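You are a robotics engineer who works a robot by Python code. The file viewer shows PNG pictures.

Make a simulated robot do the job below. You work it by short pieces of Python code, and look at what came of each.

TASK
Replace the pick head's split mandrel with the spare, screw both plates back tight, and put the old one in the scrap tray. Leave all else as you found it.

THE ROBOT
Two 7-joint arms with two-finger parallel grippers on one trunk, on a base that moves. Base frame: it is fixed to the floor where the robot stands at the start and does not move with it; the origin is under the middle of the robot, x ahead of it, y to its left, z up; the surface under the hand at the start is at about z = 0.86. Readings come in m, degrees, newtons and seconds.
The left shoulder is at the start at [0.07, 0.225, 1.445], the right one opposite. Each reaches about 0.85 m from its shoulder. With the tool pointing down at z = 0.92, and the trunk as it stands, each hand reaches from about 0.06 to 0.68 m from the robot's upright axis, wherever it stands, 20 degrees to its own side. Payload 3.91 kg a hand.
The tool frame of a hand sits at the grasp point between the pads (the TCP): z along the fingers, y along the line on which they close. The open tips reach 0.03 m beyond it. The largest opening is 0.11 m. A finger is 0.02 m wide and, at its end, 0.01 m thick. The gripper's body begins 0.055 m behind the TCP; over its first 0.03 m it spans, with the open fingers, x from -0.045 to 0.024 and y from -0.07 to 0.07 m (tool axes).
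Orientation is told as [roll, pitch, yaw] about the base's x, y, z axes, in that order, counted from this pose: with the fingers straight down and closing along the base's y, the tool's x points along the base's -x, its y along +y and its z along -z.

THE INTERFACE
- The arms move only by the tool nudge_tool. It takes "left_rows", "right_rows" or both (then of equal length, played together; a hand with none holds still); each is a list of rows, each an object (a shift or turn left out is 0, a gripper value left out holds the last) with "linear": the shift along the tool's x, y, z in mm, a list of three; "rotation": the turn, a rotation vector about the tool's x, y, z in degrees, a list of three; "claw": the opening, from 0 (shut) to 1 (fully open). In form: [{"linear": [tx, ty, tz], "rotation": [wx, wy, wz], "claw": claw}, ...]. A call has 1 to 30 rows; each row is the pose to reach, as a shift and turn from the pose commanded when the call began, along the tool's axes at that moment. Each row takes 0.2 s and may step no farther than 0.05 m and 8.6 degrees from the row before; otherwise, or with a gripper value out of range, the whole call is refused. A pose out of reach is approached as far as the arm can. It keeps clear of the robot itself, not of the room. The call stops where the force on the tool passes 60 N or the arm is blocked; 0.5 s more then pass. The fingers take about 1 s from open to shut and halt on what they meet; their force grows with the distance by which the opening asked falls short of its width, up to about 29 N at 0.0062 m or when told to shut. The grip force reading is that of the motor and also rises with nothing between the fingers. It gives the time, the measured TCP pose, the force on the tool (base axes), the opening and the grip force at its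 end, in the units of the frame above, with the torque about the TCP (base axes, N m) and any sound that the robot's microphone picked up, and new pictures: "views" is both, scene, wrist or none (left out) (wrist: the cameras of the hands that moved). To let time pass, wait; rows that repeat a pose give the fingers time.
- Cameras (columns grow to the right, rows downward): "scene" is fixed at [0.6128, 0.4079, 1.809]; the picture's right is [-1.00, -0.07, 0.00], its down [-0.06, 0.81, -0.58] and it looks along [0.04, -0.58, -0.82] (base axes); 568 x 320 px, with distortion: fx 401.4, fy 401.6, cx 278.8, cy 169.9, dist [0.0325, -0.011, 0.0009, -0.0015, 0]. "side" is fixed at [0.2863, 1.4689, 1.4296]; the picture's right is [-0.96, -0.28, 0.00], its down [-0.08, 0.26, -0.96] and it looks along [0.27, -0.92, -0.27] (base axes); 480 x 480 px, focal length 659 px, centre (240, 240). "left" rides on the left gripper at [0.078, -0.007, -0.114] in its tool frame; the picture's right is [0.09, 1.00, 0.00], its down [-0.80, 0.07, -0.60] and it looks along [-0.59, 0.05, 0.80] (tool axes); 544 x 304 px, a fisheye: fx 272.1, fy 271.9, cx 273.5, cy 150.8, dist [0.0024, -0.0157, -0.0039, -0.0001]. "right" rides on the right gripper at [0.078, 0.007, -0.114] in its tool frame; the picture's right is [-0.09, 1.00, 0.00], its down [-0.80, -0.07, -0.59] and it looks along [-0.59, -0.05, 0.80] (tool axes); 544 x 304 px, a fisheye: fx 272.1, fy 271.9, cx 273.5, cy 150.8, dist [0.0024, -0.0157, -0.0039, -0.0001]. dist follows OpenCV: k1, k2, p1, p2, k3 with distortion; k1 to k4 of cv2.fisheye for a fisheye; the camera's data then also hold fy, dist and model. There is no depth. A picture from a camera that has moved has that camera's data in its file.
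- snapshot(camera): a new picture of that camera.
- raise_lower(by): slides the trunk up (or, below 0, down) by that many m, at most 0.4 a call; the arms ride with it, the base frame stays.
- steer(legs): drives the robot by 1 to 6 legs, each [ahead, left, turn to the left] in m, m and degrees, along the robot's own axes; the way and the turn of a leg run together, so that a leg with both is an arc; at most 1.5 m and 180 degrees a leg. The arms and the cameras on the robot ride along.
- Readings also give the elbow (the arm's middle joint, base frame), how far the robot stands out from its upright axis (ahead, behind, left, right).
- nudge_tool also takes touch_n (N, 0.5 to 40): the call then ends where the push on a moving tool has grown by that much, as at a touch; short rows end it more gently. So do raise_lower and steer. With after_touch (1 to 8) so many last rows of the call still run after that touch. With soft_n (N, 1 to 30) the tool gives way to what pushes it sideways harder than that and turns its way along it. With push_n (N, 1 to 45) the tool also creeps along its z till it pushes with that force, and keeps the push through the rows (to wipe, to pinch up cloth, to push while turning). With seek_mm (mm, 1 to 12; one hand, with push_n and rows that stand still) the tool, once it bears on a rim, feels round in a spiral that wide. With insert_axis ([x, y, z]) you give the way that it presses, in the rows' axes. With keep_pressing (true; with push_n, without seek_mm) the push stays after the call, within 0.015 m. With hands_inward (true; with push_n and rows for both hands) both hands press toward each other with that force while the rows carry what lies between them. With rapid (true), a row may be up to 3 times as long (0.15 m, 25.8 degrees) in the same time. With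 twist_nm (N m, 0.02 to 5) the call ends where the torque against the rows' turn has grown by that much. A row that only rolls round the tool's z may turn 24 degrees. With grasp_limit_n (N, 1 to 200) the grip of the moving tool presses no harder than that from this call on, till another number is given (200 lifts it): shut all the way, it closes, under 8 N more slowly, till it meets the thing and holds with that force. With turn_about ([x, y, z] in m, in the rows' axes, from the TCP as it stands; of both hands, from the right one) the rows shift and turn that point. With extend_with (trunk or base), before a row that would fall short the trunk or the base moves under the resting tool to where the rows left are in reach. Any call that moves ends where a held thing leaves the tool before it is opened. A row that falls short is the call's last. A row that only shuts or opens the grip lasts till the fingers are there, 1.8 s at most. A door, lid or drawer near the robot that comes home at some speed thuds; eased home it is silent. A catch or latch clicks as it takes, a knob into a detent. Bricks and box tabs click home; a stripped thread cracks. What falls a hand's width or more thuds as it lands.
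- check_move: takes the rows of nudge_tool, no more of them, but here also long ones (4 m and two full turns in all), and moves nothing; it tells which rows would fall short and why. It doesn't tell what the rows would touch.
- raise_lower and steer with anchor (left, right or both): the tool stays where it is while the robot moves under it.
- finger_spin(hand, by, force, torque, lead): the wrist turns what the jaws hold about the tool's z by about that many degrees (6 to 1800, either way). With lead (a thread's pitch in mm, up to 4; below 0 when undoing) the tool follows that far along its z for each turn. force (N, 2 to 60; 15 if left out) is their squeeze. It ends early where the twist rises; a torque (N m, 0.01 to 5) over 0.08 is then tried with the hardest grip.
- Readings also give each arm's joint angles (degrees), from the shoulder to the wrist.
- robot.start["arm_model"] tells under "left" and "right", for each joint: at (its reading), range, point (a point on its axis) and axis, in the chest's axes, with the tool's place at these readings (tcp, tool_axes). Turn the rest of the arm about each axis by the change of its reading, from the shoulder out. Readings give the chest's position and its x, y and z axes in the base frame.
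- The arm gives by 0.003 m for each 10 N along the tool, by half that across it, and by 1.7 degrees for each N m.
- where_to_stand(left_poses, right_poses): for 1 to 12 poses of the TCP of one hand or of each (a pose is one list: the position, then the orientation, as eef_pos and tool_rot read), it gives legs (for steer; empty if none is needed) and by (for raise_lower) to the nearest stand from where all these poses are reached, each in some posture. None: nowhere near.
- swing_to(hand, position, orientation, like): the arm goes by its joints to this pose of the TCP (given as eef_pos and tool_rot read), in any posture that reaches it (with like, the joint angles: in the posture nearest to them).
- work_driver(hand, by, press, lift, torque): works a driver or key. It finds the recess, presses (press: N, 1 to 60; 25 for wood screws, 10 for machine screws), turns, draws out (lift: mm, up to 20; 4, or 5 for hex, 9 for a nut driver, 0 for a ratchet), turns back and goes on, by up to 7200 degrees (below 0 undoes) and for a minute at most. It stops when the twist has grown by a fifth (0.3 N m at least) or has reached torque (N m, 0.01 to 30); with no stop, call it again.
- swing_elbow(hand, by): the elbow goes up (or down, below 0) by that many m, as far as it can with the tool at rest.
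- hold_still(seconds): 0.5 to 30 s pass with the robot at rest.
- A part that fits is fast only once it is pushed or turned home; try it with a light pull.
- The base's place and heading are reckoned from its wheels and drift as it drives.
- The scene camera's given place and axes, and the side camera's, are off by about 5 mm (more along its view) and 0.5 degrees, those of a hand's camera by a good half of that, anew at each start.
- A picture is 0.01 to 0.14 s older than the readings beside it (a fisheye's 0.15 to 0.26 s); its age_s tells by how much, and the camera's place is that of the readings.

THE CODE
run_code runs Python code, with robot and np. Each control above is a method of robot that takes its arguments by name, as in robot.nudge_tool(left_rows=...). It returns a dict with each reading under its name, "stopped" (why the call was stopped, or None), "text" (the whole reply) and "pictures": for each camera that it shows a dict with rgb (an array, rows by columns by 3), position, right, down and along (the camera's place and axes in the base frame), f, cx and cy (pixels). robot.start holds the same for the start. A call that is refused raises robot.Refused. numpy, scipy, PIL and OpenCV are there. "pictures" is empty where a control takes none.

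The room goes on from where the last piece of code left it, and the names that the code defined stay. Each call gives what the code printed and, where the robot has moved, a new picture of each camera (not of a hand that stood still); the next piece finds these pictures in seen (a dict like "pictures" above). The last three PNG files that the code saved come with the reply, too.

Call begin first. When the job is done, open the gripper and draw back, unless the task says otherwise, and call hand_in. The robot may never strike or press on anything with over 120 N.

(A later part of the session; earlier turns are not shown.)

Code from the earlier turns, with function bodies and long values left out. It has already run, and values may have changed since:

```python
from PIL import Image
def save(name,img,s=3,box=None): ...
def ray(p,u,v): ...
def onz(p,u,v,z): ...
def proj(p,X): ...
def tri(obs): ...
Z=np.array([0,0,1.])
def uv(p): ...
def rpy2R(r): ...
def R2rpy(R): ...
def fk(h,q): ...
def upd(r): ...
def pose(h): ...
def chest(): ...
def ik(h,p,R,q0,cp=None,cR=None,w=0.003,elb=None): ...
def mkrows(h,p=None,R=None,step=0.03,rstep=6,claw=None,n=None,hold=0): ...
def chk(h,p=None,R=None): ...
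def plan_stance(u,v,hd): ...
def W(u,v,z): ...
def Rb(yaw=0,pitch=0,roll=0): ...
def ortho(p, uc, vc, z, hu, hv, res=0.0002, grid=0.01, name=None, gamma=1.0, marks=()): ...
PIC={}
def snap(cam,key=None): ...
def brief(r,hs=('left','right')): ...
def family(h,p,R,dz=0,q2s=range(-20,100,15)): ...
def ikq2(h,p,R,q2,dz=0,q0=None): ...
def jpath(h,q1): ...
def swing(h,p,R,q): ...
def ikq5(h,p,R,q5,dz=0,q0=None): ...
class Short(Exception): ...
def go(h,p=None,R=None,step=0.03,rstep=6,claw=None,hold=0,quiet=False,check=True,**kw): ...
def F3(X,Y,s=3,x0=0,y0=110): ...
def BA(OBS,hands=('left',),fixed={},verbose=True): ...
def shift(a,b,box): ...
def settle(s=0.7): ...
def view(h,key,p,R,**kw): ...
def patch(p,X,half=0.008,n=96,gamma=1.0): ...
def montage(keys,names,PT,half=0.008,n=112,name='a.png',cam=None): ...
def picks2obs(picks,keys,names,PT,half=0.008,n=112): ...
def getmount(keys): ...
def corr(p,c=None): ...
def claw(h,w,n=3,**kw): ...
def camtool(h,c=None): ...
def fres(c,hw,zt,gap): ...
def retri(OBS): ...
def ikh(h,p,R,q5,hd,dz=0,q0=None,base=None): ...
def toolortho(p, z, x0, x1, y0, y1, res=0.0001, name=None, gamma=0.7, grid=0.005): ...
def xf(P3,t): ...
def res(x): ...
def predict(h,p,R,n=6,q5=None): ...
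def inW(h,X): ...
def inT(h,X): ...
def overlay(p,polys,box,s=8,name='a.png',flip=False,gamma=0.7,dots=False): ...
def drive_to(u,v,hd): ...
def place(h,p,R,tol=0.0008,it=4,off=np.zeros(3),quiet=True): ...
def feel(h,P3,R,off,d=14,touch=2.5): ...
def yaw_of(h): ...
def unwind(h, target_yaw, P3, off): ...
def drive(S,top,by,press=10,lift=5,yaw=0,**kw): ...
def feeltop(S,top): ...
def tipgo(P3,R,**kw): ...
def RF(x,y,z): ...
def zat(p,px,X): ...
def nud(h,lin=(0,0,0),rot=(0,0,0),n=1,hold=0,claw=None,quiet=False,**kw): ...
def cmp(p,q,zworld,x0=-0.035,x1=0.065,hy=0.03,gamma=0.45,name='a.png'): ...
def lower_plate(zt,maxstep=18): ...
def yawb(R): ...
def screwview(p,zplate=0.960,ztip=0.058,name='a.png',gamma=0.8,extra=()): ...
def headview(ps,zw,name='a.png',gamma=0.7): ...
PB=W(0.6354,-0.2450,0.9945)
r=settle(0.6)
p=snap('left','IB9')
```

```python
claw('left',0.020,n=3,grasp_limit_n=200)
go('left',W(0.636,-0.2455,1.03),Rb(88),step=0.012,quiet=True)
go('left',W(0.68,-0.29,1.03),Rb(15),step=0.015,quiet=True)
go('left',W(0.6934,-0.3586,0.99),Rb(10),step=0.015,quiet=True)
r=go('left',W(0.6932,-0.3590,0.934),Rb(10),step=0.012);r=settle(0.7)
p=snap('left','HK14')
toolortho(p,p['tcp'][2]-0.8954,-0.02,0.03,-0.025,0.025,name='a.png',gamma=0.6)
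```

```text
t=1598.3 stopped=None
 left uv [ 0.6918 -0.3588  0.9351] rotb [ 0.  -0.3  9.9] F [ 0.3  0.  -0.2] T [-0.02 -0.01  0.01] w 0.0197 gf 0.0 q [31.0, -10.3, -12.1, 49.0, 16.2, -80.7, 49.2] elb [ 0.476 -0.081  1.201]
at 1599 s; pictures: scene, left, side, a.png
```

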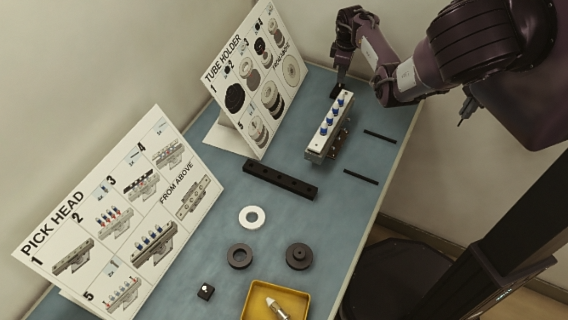

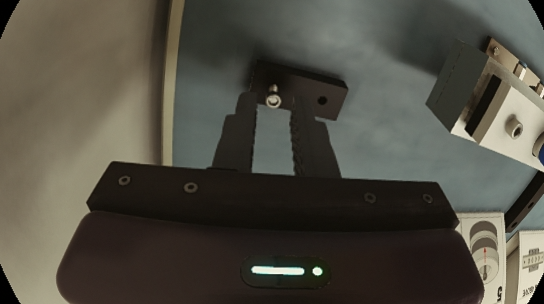

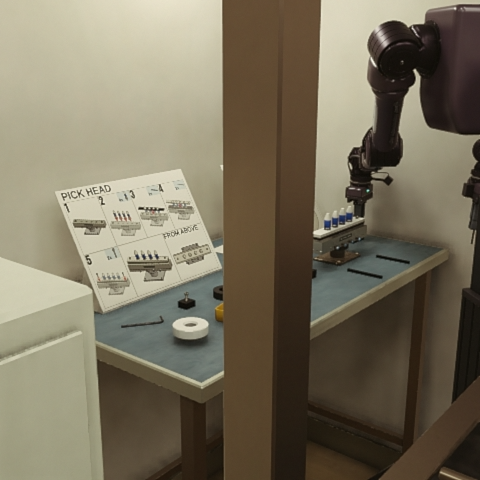

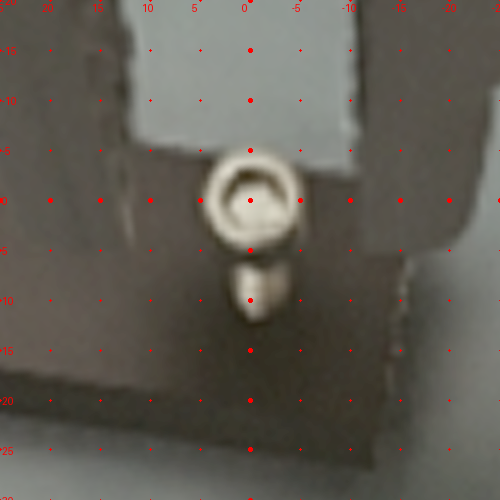

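```python
dz=(pose('left')[0][2]-0.9187)*1000
r=nud('left',(-0.3,-0.2,dz-0.5),n=14,touch_n=3,quiet=True);r=settle(0.8);brief(r,['left'])
p=snap('left','HK15')
A=toolortho(PIC['HK11'],0.023,-0.02,0.03,-0.025,0.025,gamma=0.6);B=toolortho(p,0.023,-0.02,0.03,-0.025,0.025,gamma=0.6)
Image.fromarray(np.hstack([np.array(A),np.array(B)])).save('a.png')
```

```text
t=1602.8 stopped=None
 left uv [ 0.6925 -0.3581  0.9185] rotb [ 0.  -0.3 10. ] F [ 0.8  0.  -0.3] T [-0.02  0.05  0.01] w 0.0197 gf 0.1 q [32.1, -10.7, -10.9, 44.6, 15.3, -77.3, 49.4] elb [ 0.475 -0.085  1.203]
at 1603 s; pictures: scene, left, side, a.png
```

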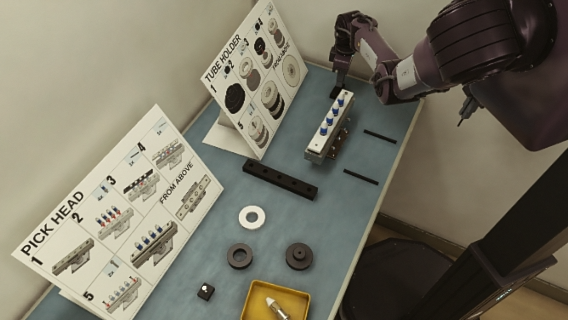

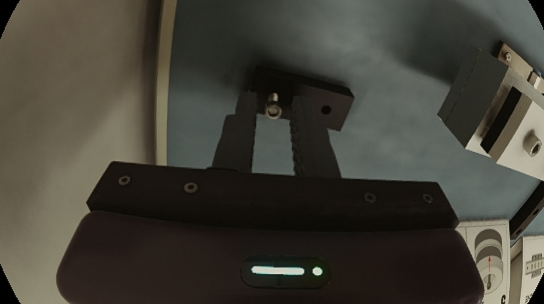

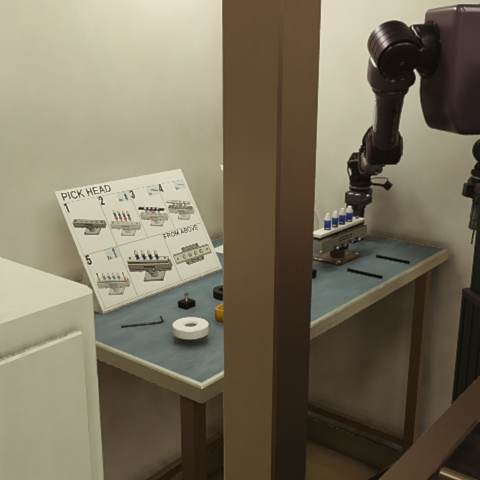

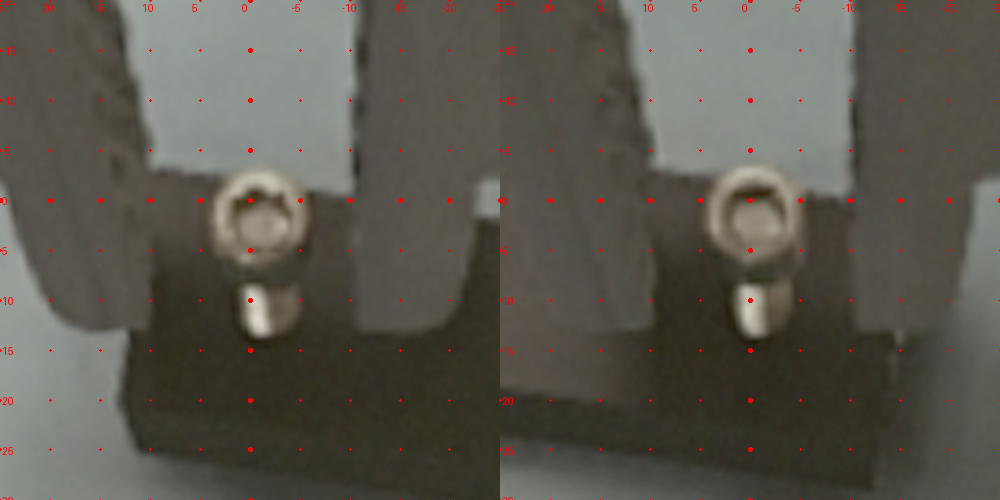

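```python
r=nud('left',(0.5,-0.2,0),n=1,quiet=True)
r=claw('left',0.012,n=3);r=claw('left',0.0,n=5,grasp_limit_n=200);r=settle(0.6);brief(r,['left'])
r=nud('left',(0,0,-25),n=16,touch_n=5,quiet=True);r=settle(0.6);brief(r,['left'])
assert not r['stopped'] and 0.007<r['left_grip_width']<0.0095 and pose('left')[0][2]>0.94
go('left',W(0.6925,-0.35,0.995),Rb(10),step=0.015,quiet=True)
go('left',W(0.69,-0.26,1.032),Rb(12),step=0.02,quiet=True)
go('left',W(0.69,-0.05,1.034),Rb(35),step=0.02,quiet=True)
go('left',W(0.6312,-0.0285,1.032),Rb(35),step=0.012,quiet=True)
r=settle(0.8);brief(r,['left'])
p=snap('left','IA0');screwview(p)
```

```text
t=1606.7 stopped=None
 left uv [ 0.6931 -0.3589  0.9185] rotb [ 0.1 -0.2 10. ] F [-0.6  1.2  0. ] T [-0.02 -0.04  0.01] w 0.0088 gf 28.7 q [32.3, -10.8, -11.0, 44.3, 15.4, -77.4, 49.5] elb [ 0.481 -0.082  1.206]
t=1611.0 stopped=None
 left uv [ 0.6919 -0.3585  0.9438] rotb [ 0.1 -0.2 10. ] F [0.4 0.5 0.4] T [ 0.    0.   -0.01] w 0.0088 gf 29.0 q [30.8, -10.1, -12.6, 50.7, 16.8, -82.3, 48.8] elb [ 0.476 -0.076  1.201]
t=1619.6 stopped=None
 left uv [ 0.6309 -0.0287  1.0341] rotb [-0.1  0.1 35.2] F [ 0.1  0.7 -0.4] T [-0.01  0.02  0.03] w 0.0088 gf 29.3 q [-21.1, 6.2, 5.2, 124.1, 30.5, -105.3, 42.4] elb [0.333 0.155 1.156]
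at 1620 s; pictures: scene, left, side, a.png
```

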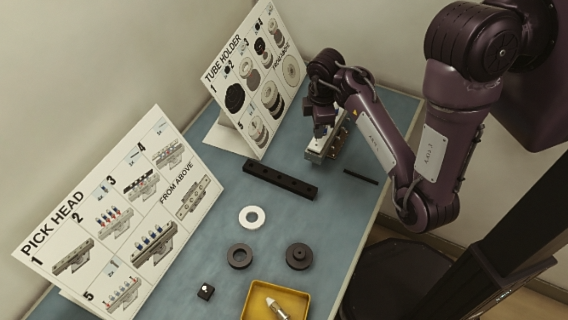

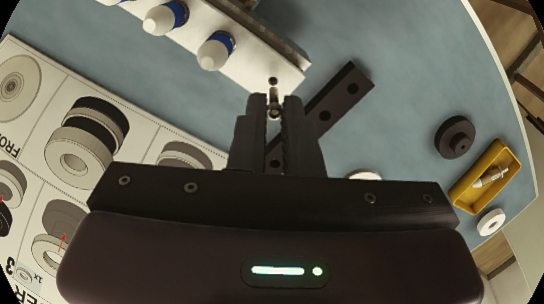

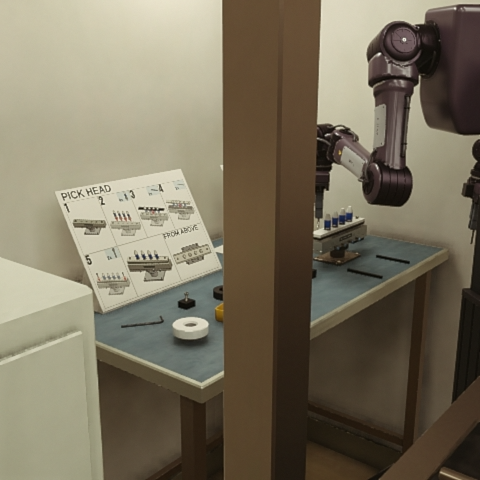

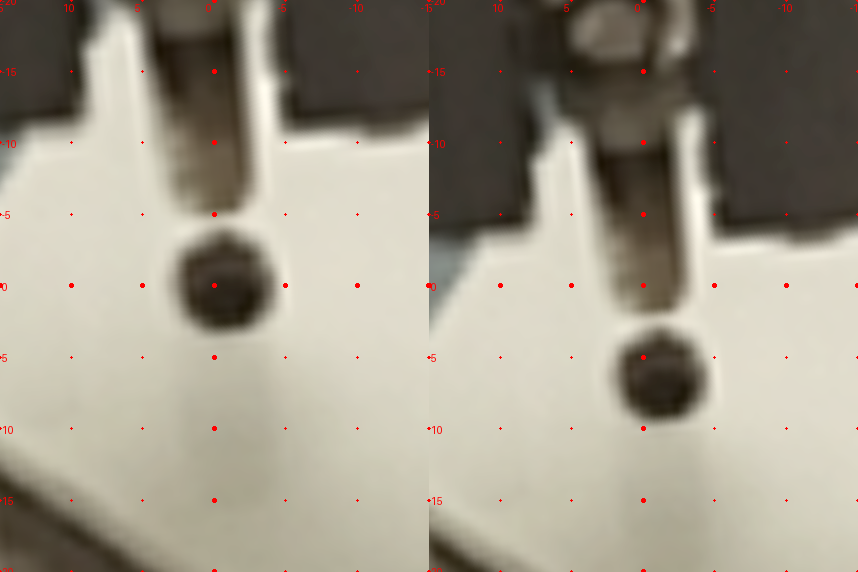

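```python
r=nud('left',(0.2,-0.4,11),n=7,touch_n=3,quiet=True);r=settle(0.8);brief(r,['left'])
p=snap('left','IA1');screwview(p)
```

```text
t=1622.3 stopped=None
 left uv [ 0.6325 -0.0311  1.0216] rotb [-0.1  0.1 35.2] F [ 0.2  0.4 -0.1] T [-0.    0.01  0.  ] w 0.0088 gf 29.4 q [-20.8, 5.3, 5.1, 122.2, 30.5, -103.4, 41.9] elb [0.336 0.15  1.156]
at 1622 s; pictures: scene, left, side, a.png
```

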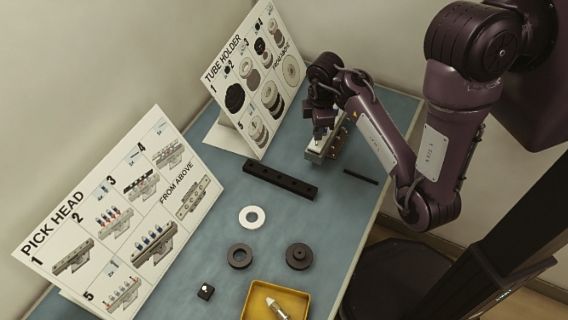

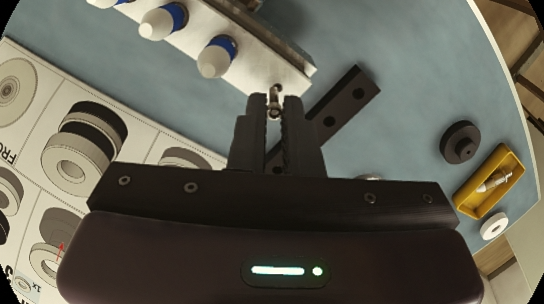

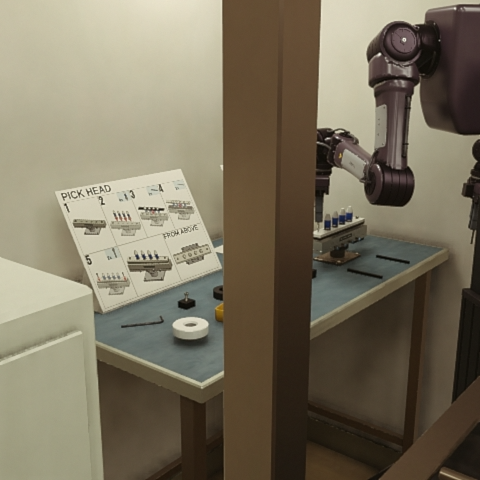

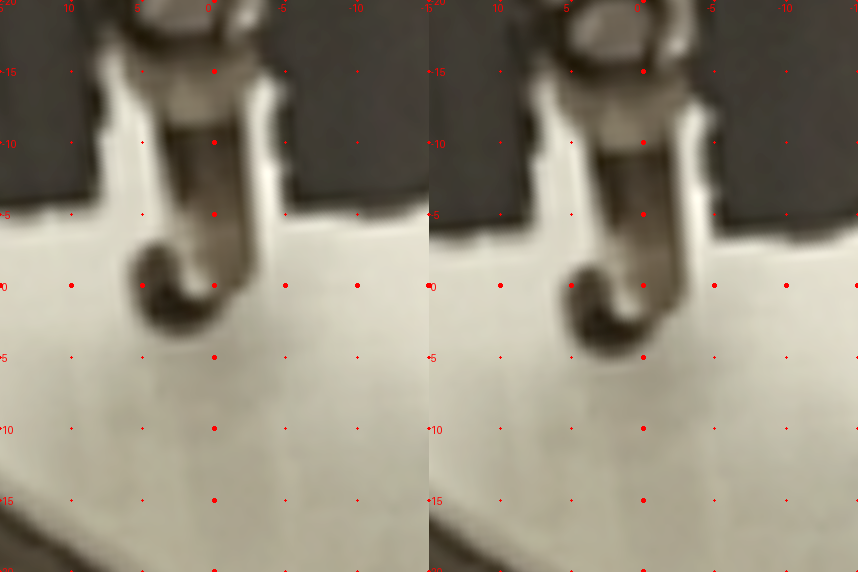

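```python
r=nud('left',(0.5,2.7,0),n=3,quiet=True);r=settle(0.8);brief(r,['left'])
p=snap('left','IA2');screwview(p)
```

```text
t=1624.1 stopped=None
 left uv [ 0.6294 -0.0272  1.0234] rotb [-0.1  0.1 35.2] F [0.2 0.1 0.4] T [-0.01 -0.03  0.02] w 0.0088 gf 28.9 q [-21.7, 5.2, 5.3, 123.0, 30.6, -103.4, 41.7] elb [0.331 0.155 1.154]
at 1624 s; pictures: scene, left, side, a.png
```

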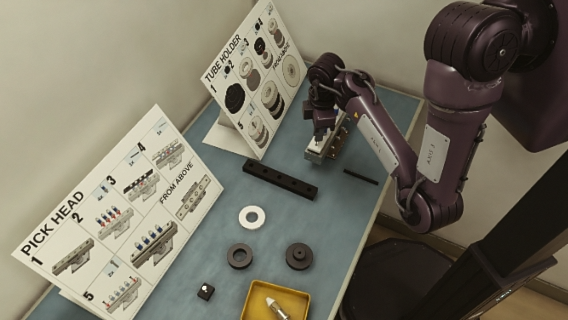

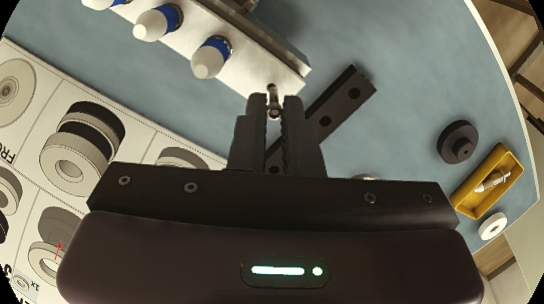

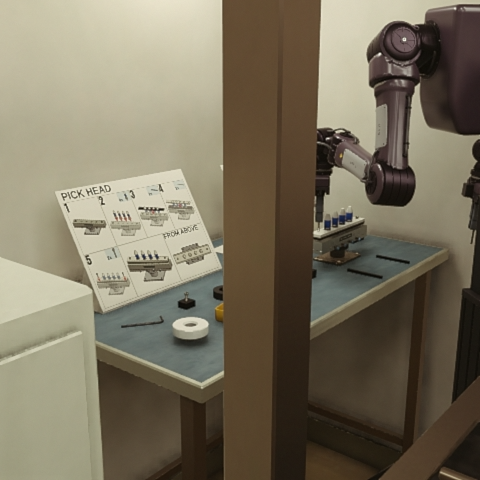

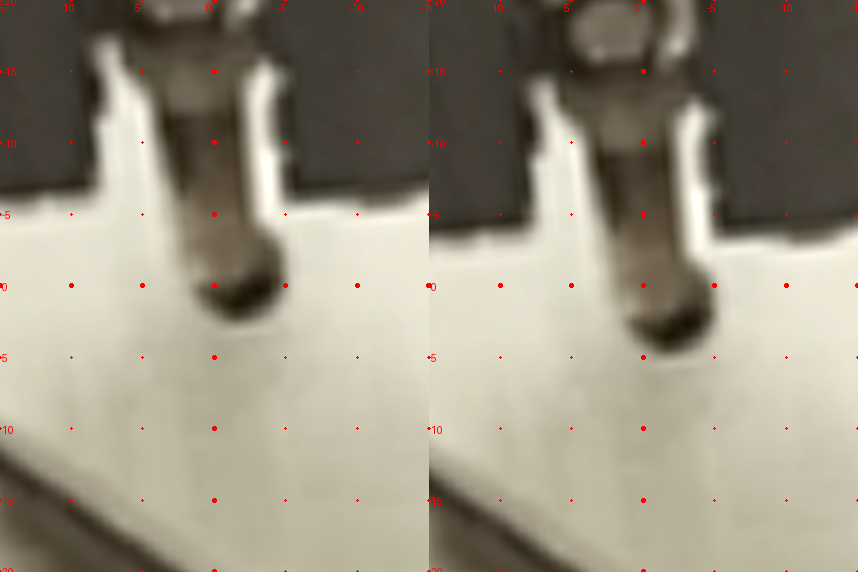

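```python
r=nud('left',(-0.4,-0.6,2.5),n=4,touch_n=3,quiet=True);r=settle(0.8);brief(r,['left'])
p=snap('left','IA3');screwview(p)
```

```text
t=1626.1 stopped=None
 left uv [ 0.6298 -0.028   1.0192] rotb [-0.1  0.1 35.2] F [0.  0.7 0.7] T [ 0.01 -0.01 -0.01] w 0.0088 gf 29.6 q [-21.6, 4.9, 5.3, 122.5, 30.6, -102.8, 41.5] elb [0.329 0.156 1.159]
at 1626 s; pictures: scene, left, side, a.png
```

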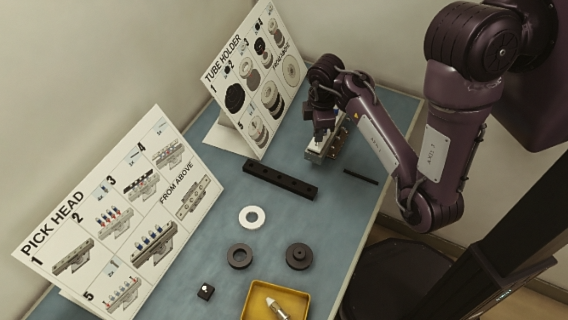

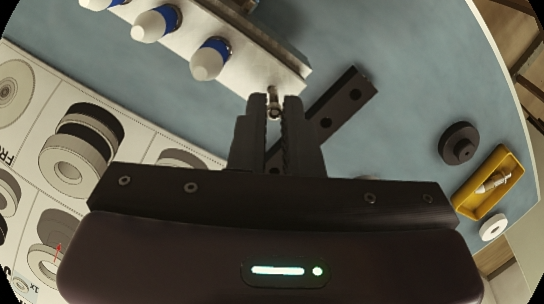

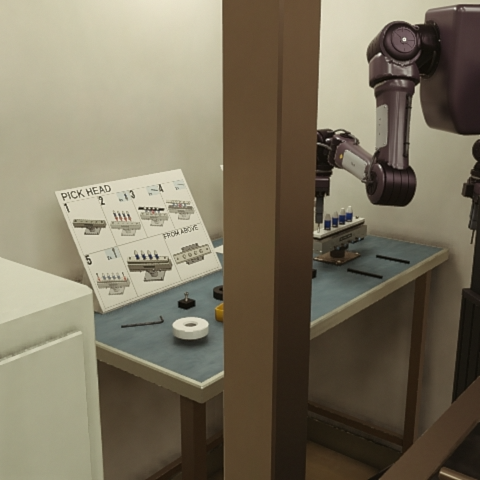

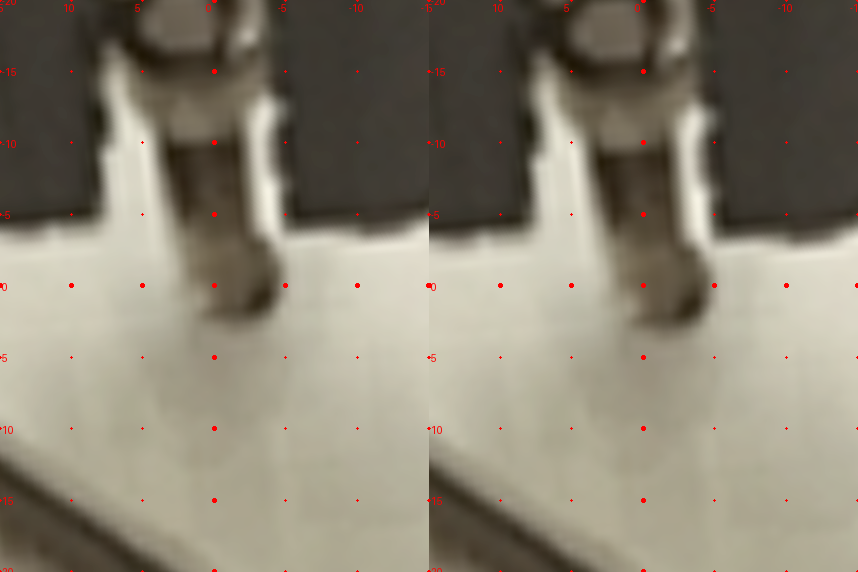

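```python
r=nud('left',(-0.4,-0.9,0),n=2,quiet=True);r=settle(0.5)
p=snap('left','IA4')
r=nud('left',(0,0,12),n=18,touch_n=3,quiet=True);st=r['stopped'];r=settle(0.6);brief(r,['left'])
if not st:
    r=nud('left',(0,0,16),n=24,touch_n=3.5,quiet=True);st=r['stopped'];r=settle(0.6);brief(r,['left'])
p=snap('left','IA5');screwview(p,ztip=0.024,extra=[PIC['IA4']])
```

```text
t=1631.6 stopped=None
 left uv [ 0.6295 -0.0279  1.0093] rotb [-0.1  0.1 35.2] F [0.6 0.1 0.2] T [ 0.06 -0.01 -0.01] w 0.0088 gf 28.8 q [-21.5, 3.8, 5.5, 120.8, 30.7, -100.9, 40.7] elb [0.325 0.151 1.158]
t=1637.1 stopped=stopped in row 24 (left hand): the force on the tool changed by as much as was asked; the commanded pose now lies on the row's line, as far along as the tool got
 left uv [ 0.6298 -0.0289  0.9943] rotb [-0.1  0.  35.2] F [1.3 0.  0.1] T [-0.   -0.02  0.01] w 0.0088 gf 29.0 q [-21.4, 2.3, 5.8, 118.6, 30.7, -98.4, 39.6] elb [0.317 0.144 1.158]
  >> stopped in row 24 (left hand): the force on the tool changed by as much as was asked; the commanded pose now lies on the row's line, as far along as the tool got
t=1637.7 stopped=None
 left uv [ 0.6298 -0.0289  0.9943] rotb [-0.  -0.2 34.9] F [ 1.6 -0.9 -0.9] T [ 0.01 -0.06 -0.01] w 0.0088 gf 29.0 q [-21.4, 2.3, 5.8, 118.6, 30.7, -98.4, 39.6] elb [0.317 0.144 1.158]
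at 1638 s; pictures: scene, left, side, a.png
```

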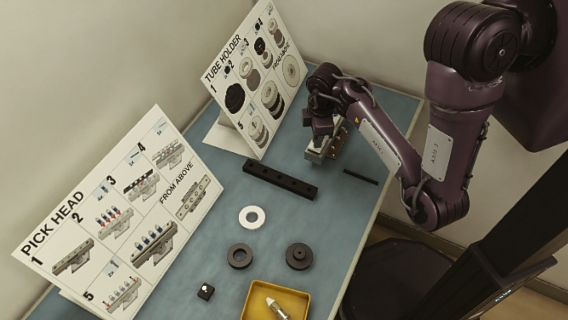

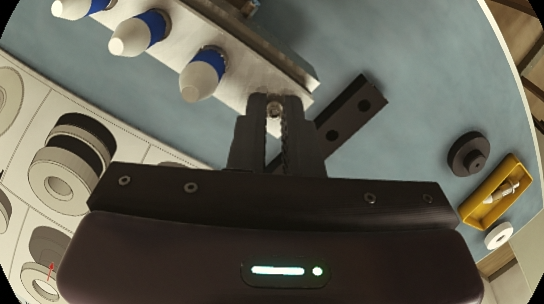

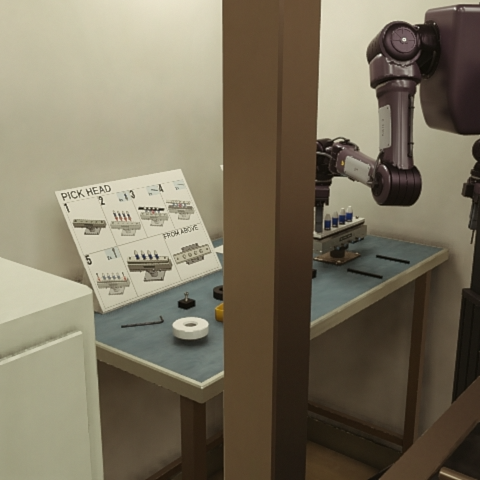

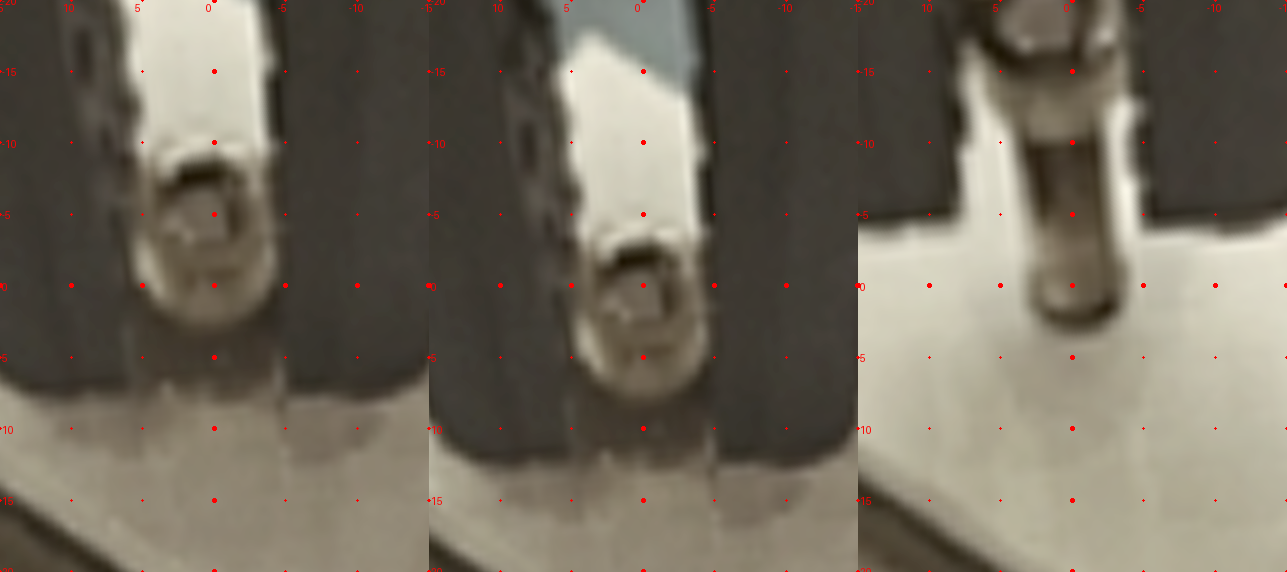

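```python
r=claw('left',0.017,n=4);r=settle(0.5)
p0=snap('left','IA6')
PA=W(0.6306,-0.0288,0.9952)
go('left',PA+Z*0.001,Rb(105),quiet=True)
r=go('left',PA,Rb(174),quiet=True);r=settle(0.7);brief(r,['left'])
p=snap('left','IA7')
headview([p0,p],0.9708)
```

```text
t=1645.7 stopped=None
 left uv [ 0.6298 -0.0284  0.9946] rotb [  0.2   0.1 173.9] F [-0.8  0.2  0. ] T [ 0.01  0.04 -0.01] w 0.0167 gf 0.1 q [-17.3, 15.9, -7.2, 115.2, 68.2, -103.9, 157.7] elb [0.381 0.177 1.162]
at 1646 s; pictures: scene, left, side, a.png
```

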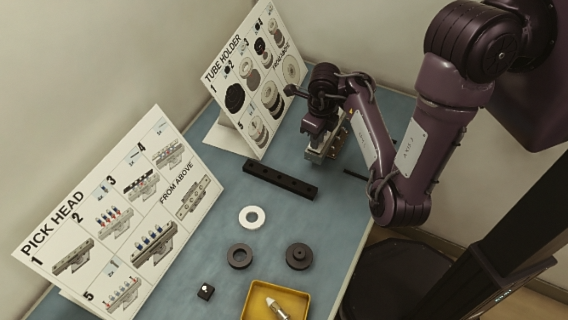

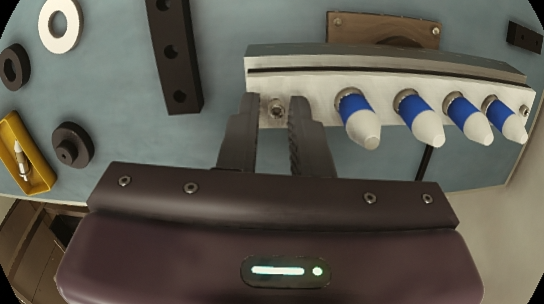

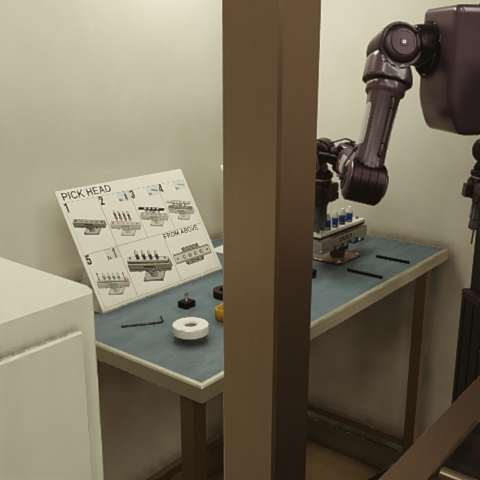

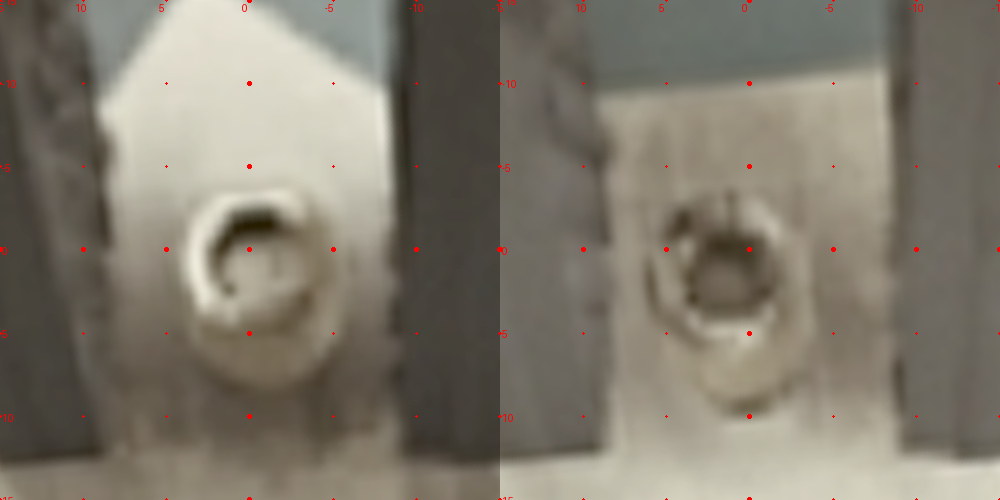

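```python
r=nud('left',(0.6,1.1,0),n=2,quiet=True);r=settle(0.5);brief(r,['left'])
p0=snap('left','IA8')
r=upd(robot.finger_spin(hand='left',by=720,force=15,lead=0.8));brief(r,['left'])
r=settle(0.6)
p=snap('left','IA9')
r=claw('left',0.0,n=6,grasp_limit_n=200);r=settle(0.5);brief(r,['left'])
r=nud('left',(0,0,-3),n=10,touch_n=4,quiet=True);r=settle(0.5);brief(r,['left'])
headview([p0,p,snap('left')],0.9700)
```

```text
t=1646.6 stopped=None
 left uv [ 0.6297 -0.029   0.9961] rotb [  0.2   0.1 173.9] F [ 0.6 -0.5  0. ] T [-0.02  0.01 -0.02] w 0.0167 gf 0.1 q [-17.2, 16.0, -7.3, 115.2, 68.2, -103.9, 157.9] elb [0.383 0.177 1.158]
t=1707.0 stopped=None
 left uv [ 0.6309 -0.0295  0.9948] rotb [  0.4  -0.4 112.4] F [-0.4 -0.2  0.4] T [-0.04 -0.02 -0.01] w 0.0168 gf 0.0 q [-19.0, 10.3, -1.8, 116.2, 53.1, -101.8, 104.5] elb [0.355 0.162 1.157]
  >> fingers rolled: 720.0
  >> strokes: 9
t=1709.9 stopped=None
 left uv [ 0.6307 -0.0294  0.9934] rotb [  0.4  -0.4 112.4] F [ 1.4 -0.4  0.6] T [ 0.01 -0.02 -0.02] w 0.0083 gf 29.7 q [-18.9, 10.2, -1.8, 116.0, 53.1, -101.7, 104.4] elb [0.356 0.164 1.157]
t=1711.3 stopped=stopped in row 5 (left hand): the force on the tool changed by as much as was asked; the commanded pose now lies on the row's line, as far along as the tool got
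 left uv [ 0.6307 -0.0294  0.9934] rotb [  0.4  -0.4 112.4] F [ 0.1 -0.7  0.4] T [-0.05 -0.01 -0.01] w 0.0083 gf 29.1 q [-18.9, 10.1, -1.8, 116.0, 53.1, -101.7, 104.4] elb [0.355 0.161 1.156]
  >> stopped in row 5 (left hand): the force on the tool changed by as much as was asked; the commanded pose now lies on the row's line, as far along as the tool got
t=1711.8 stopped=None
 left uv [ 0.6307 -0.0294  0.9934] rotb [  0.4  -0.4 112.4] F [ 0.5 -1.   0.1] T [-0.02 -0.05 -0.01] w 0.0083 gf 29.3 q [-18.9, 10.1, -1.8, 116.0, 53.1, -101.7, 104.4] elb [0.355 0.161 1.156]
at 1712 s; pictures: scene, left, side, a.png
```

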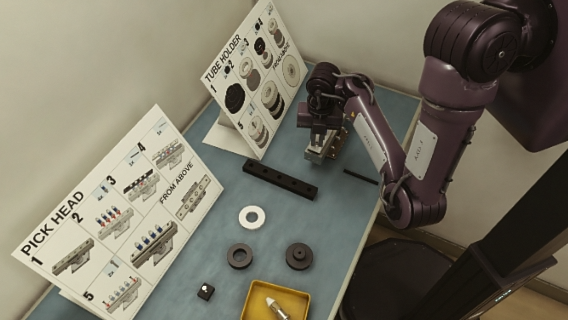

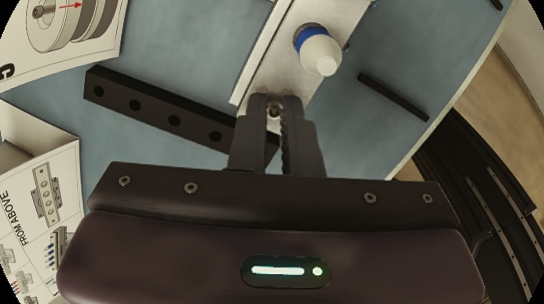

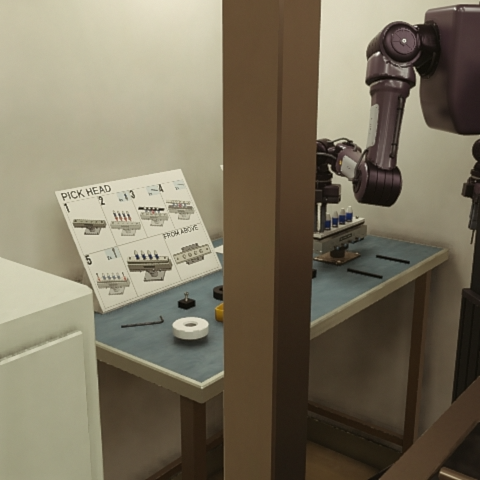

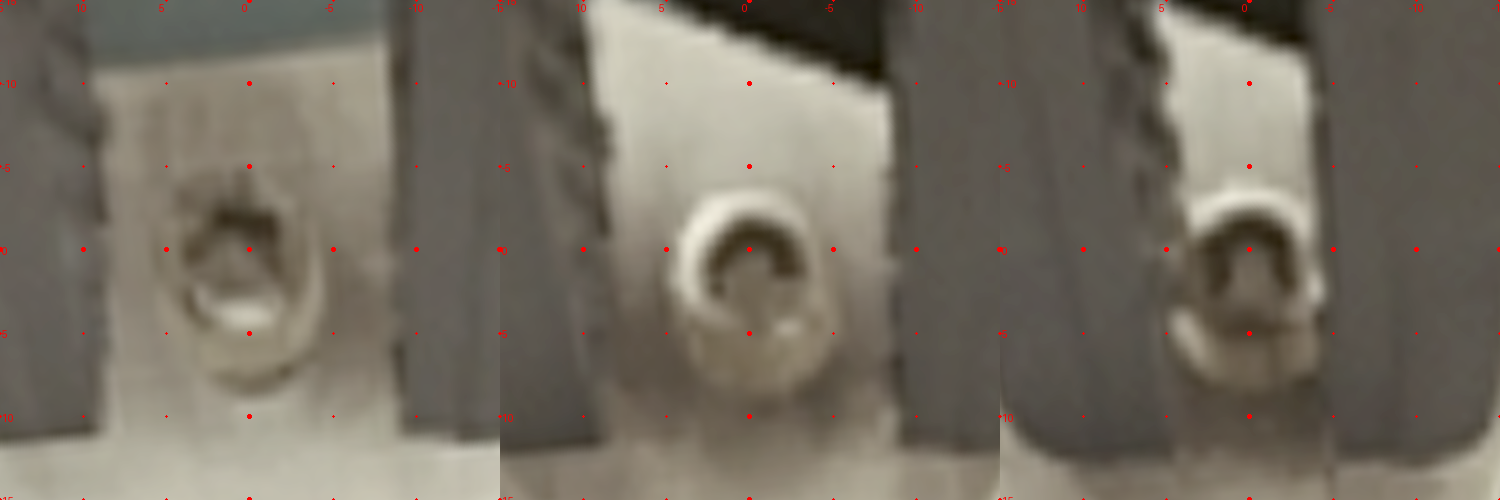

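```python
r=claw('left',0.017,n=4)
PA=W(0.6305,-0.0293,0.9945)
r=go('left',PA,Rb(174),quiet=True);r=settle(0.7);brief(r,['left'])
p0=snap('left','IA10')
headview([PIC['IA8'],p0],0.9692)
```

```text
t=1716.5 stopped=None
 left uv [ 0.6294 -0.0287  0.9931] rotb [  0.1   0.  174.2] F [-0.2  0.1 -0.3] T [ 0.01 -0.05 -0.01] w 0.0175 gf 0.1 q [-16.8, 16.2, -7.9, 114.5, 69.7, -103.8, 157.3] elb [0.386 0.177 1.159]
at 1717 s; pictures: scene, left, side, a.png
```

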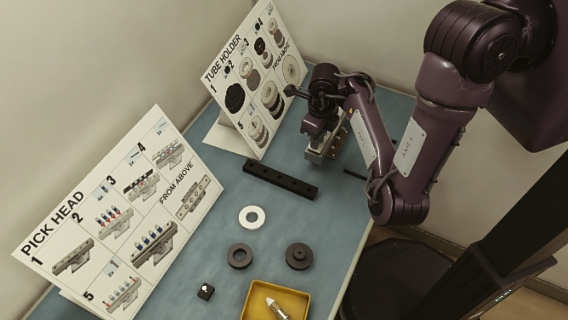

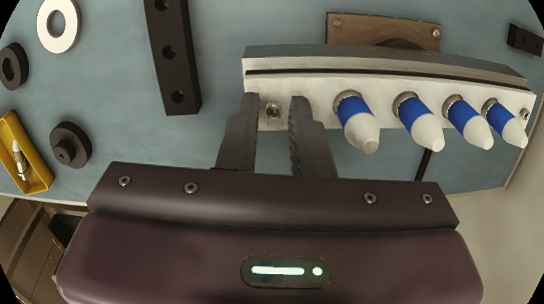

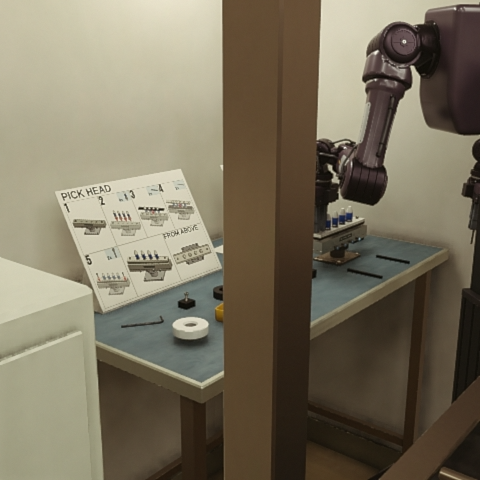

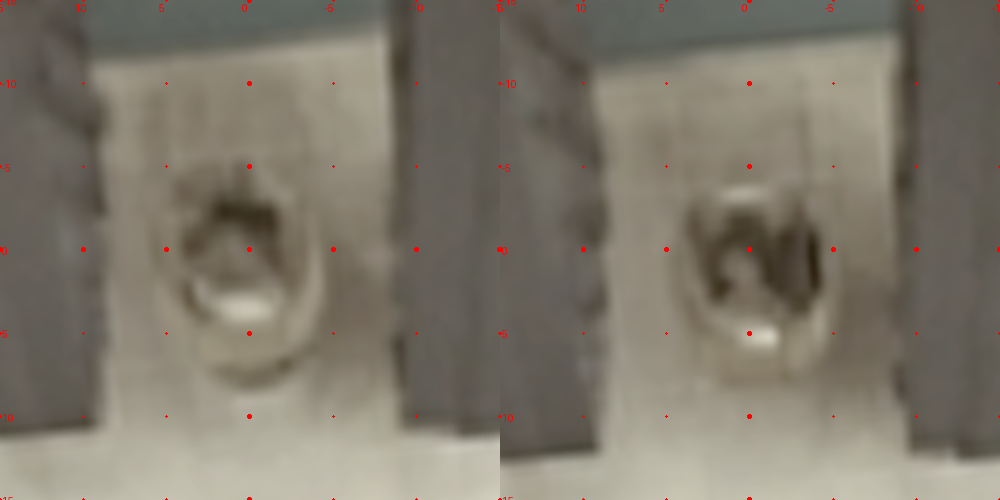

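```python
r=nud('left',(0.4,0,-1.0),n=2,quiet=True);r=settle(0.5);brief(r,['left'])
r=upd(robot.finger_spin(hand='left',by=1440,force=15,lead=0.8));brief(r,['left'])
r=settle(0.6);brief(r,['left'])
p=snap('left','IA11');headview([PIC['IA9'],p],0.9665)
```

```text
t=1717.7 stopped=None
 left uv [ 0.6309 -0.03    0.9938] rotb [  0.1   0.  174.2] F [-0.2 -0.4  0.7] T [-0.01  0.01 -0.01] w 0.0175 gf 0.1 q [-16.7, 16.5, -8.1, 114.6, 69.6, -104.1, 157.7] elb [0.389 0.178 1.16 ]
t=1778.4 stopped=None
 left uv [ 0.6307 -0.0289  0.9918] rotb [ 0.8 -0.4 22.9] F [-0.1  1.2 -0.8] T [ 0.01  0.03 -0.01] w 0.0166 gf 0.1 q [-21.4, 0.9, 7.8, 118.3, 21.8, -98.0, 33.9] elb [0.315 0.137 1.156]
  >> fingers rolled: 810.0
  >> strokes: 9
t=1779.0 stopped=None
 left uv [ 0.6307 -0.0289  0.9918] rotb [ 0.8 -0.4 22.9] F [-1.   0.3 -0.8] T [ 0.01  0.01 -0.02] w 0.0166 gf 0.1 q [-21.4, 0.9, 7.8, 118.3, 21.8, -98.0, 33.9] elb [0.315 0.137 1.156]
at 1779 s; pictures: scene, left, side, a.png
```

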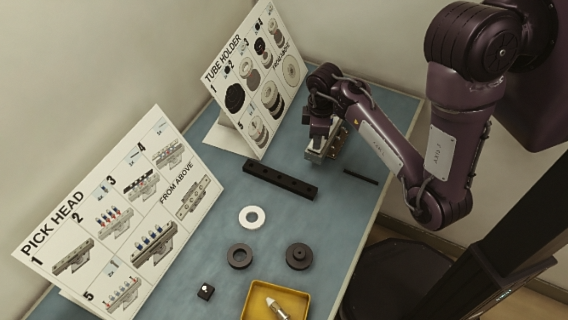

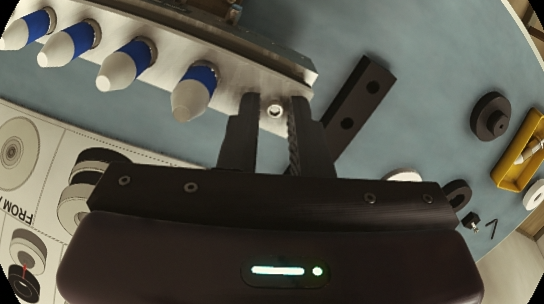

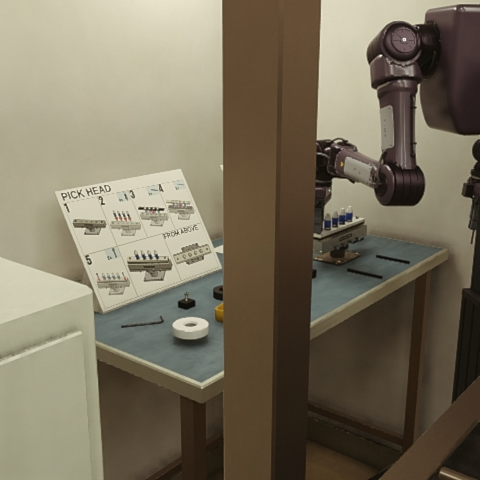

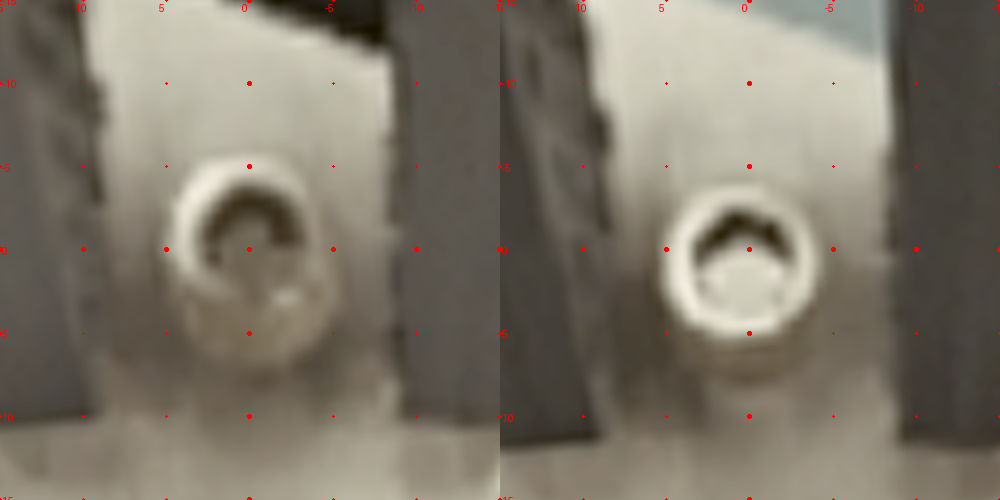

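```python
PA=W(0.6305,-0.0293,0.9935)
go('left',PA,Rb(100),quiet=True)
r=go('left',PA,Rb(170),quiet=True);r=settle(0.7);brief(r,['left'])
p0=snap('left','IA12')
r=upd(robot.finger_spin(hand='left',by=720,force=15,lead=0.8));brief(r,['left'])
r=settle(0.6);brief(r,['left'])
p=snap('left','IA13');headview([p0,p],0.9660)
```

```text
t=1785.4 stopped=None
 left uv [ 0.6297 -0.0295  0.9914] rotb [  0.    0.1 169.9] F [-0.2  0.8  0.1] T [-0.03  0.01  0.  ] w 0.0166 gf 0.1 q [-16.9, 15.4, -7.3, 114.5, 67.9, -103.3, 153.8] elb [0.384 0.174 1.16 ]
t=1839.4 stopped=None
 left uv [ 0.632  -0.0293  0.9927] rotb [ 0.2  0.2 49.6] F [ 0.3 -0.1  0.3] T [-0.01  0.05  0.  ] w 0.0169 gf 0.0 q [-21.1, 2.3, 6.0, 118.1, 31.0, -98.7, 53.6] elb [0.322 0.141 1.155]
  >> fingers rolled: 720.0
  >> strokes: 8
t=1840.0 stopped=None
 left uv [ 0.632  -0.0293  0.9927] rotb [ 0.2  0.2 49.6] F [-0.2 -0.5 -0.6] T [ 0.    0.   -0.01] w 0.0169 gf 0.1 q [-21.1, 2.3, 6.0, 118.1, 31.0, -98.7, 53.6] elb [0.322 0.141 1.155]
at 1840 s; pictures: scene, left, side, a.png
```

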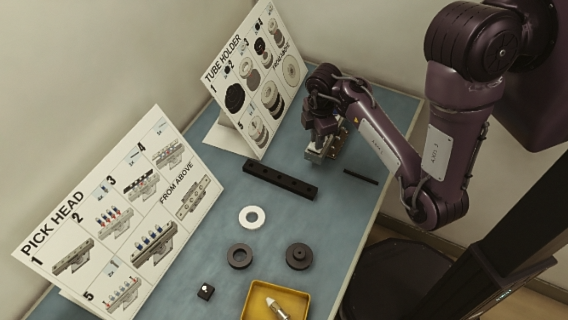

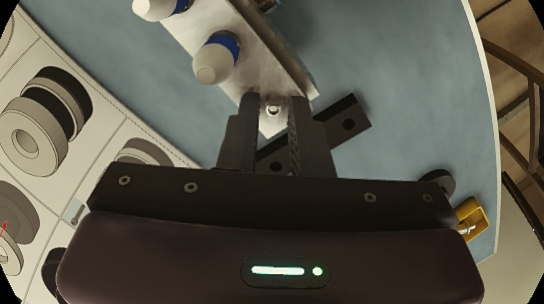

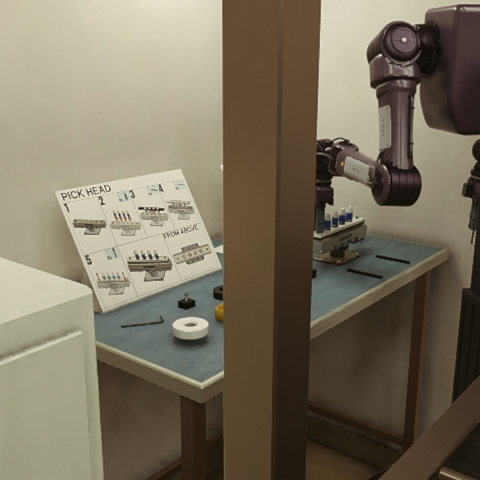

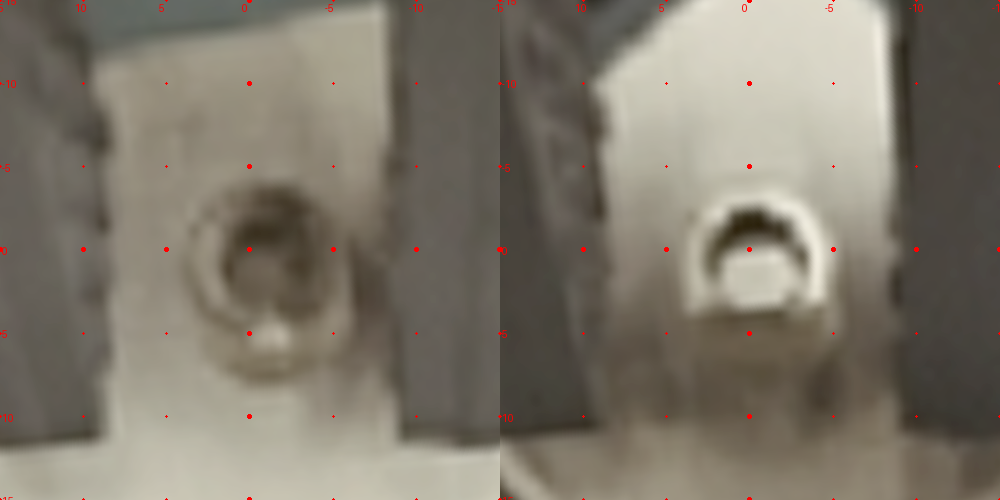

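```python
claw('left',0.017,n=2,grasp_limit_n=200)
go('left',W(0.631,-0.029,1.045),Rb(55),step=0.012,quiet=True)
go('left',W(0.68,-0.14,1.046),Rb(100),step=0.02,quiet=True)
r=settle(0.6);p1=snap('left','mid1')
go('left',W(0.636,-0.2455,1.04),Rb(150),step=0.02,quiet=True)
r=go('left',W(0.6357,-0.2453,1.005),Rb(150),step=0.01,quiet=True);r=settle(0.6)
p0=snap('left','IB10')
r=nud('left',(0,0,(pose('left')[0][2]-0.9935)*1000),n=10,touch_n=3,quiet=True);r=settle(0.7);brief(r,['left'])
p=snap('left','IB11');headview([p0,p],0.9675)
```

```text
t=1852.4 stopped=None
 left uv [ 0.6338 -0.2435  0.9922] rotb [ -0.1  -0.1 149.9] F [-0.8 -0.  -1.3] T [-0.    0.01 -0.01] w 0.0169 gf 0.0 q [12.5, 6.0, -30.7, 88.9, 59.2, -103.1, 160.2] elb [0.46  0.036 1.154]
at 1852 s; pictures: scene, left, side, a.png
```

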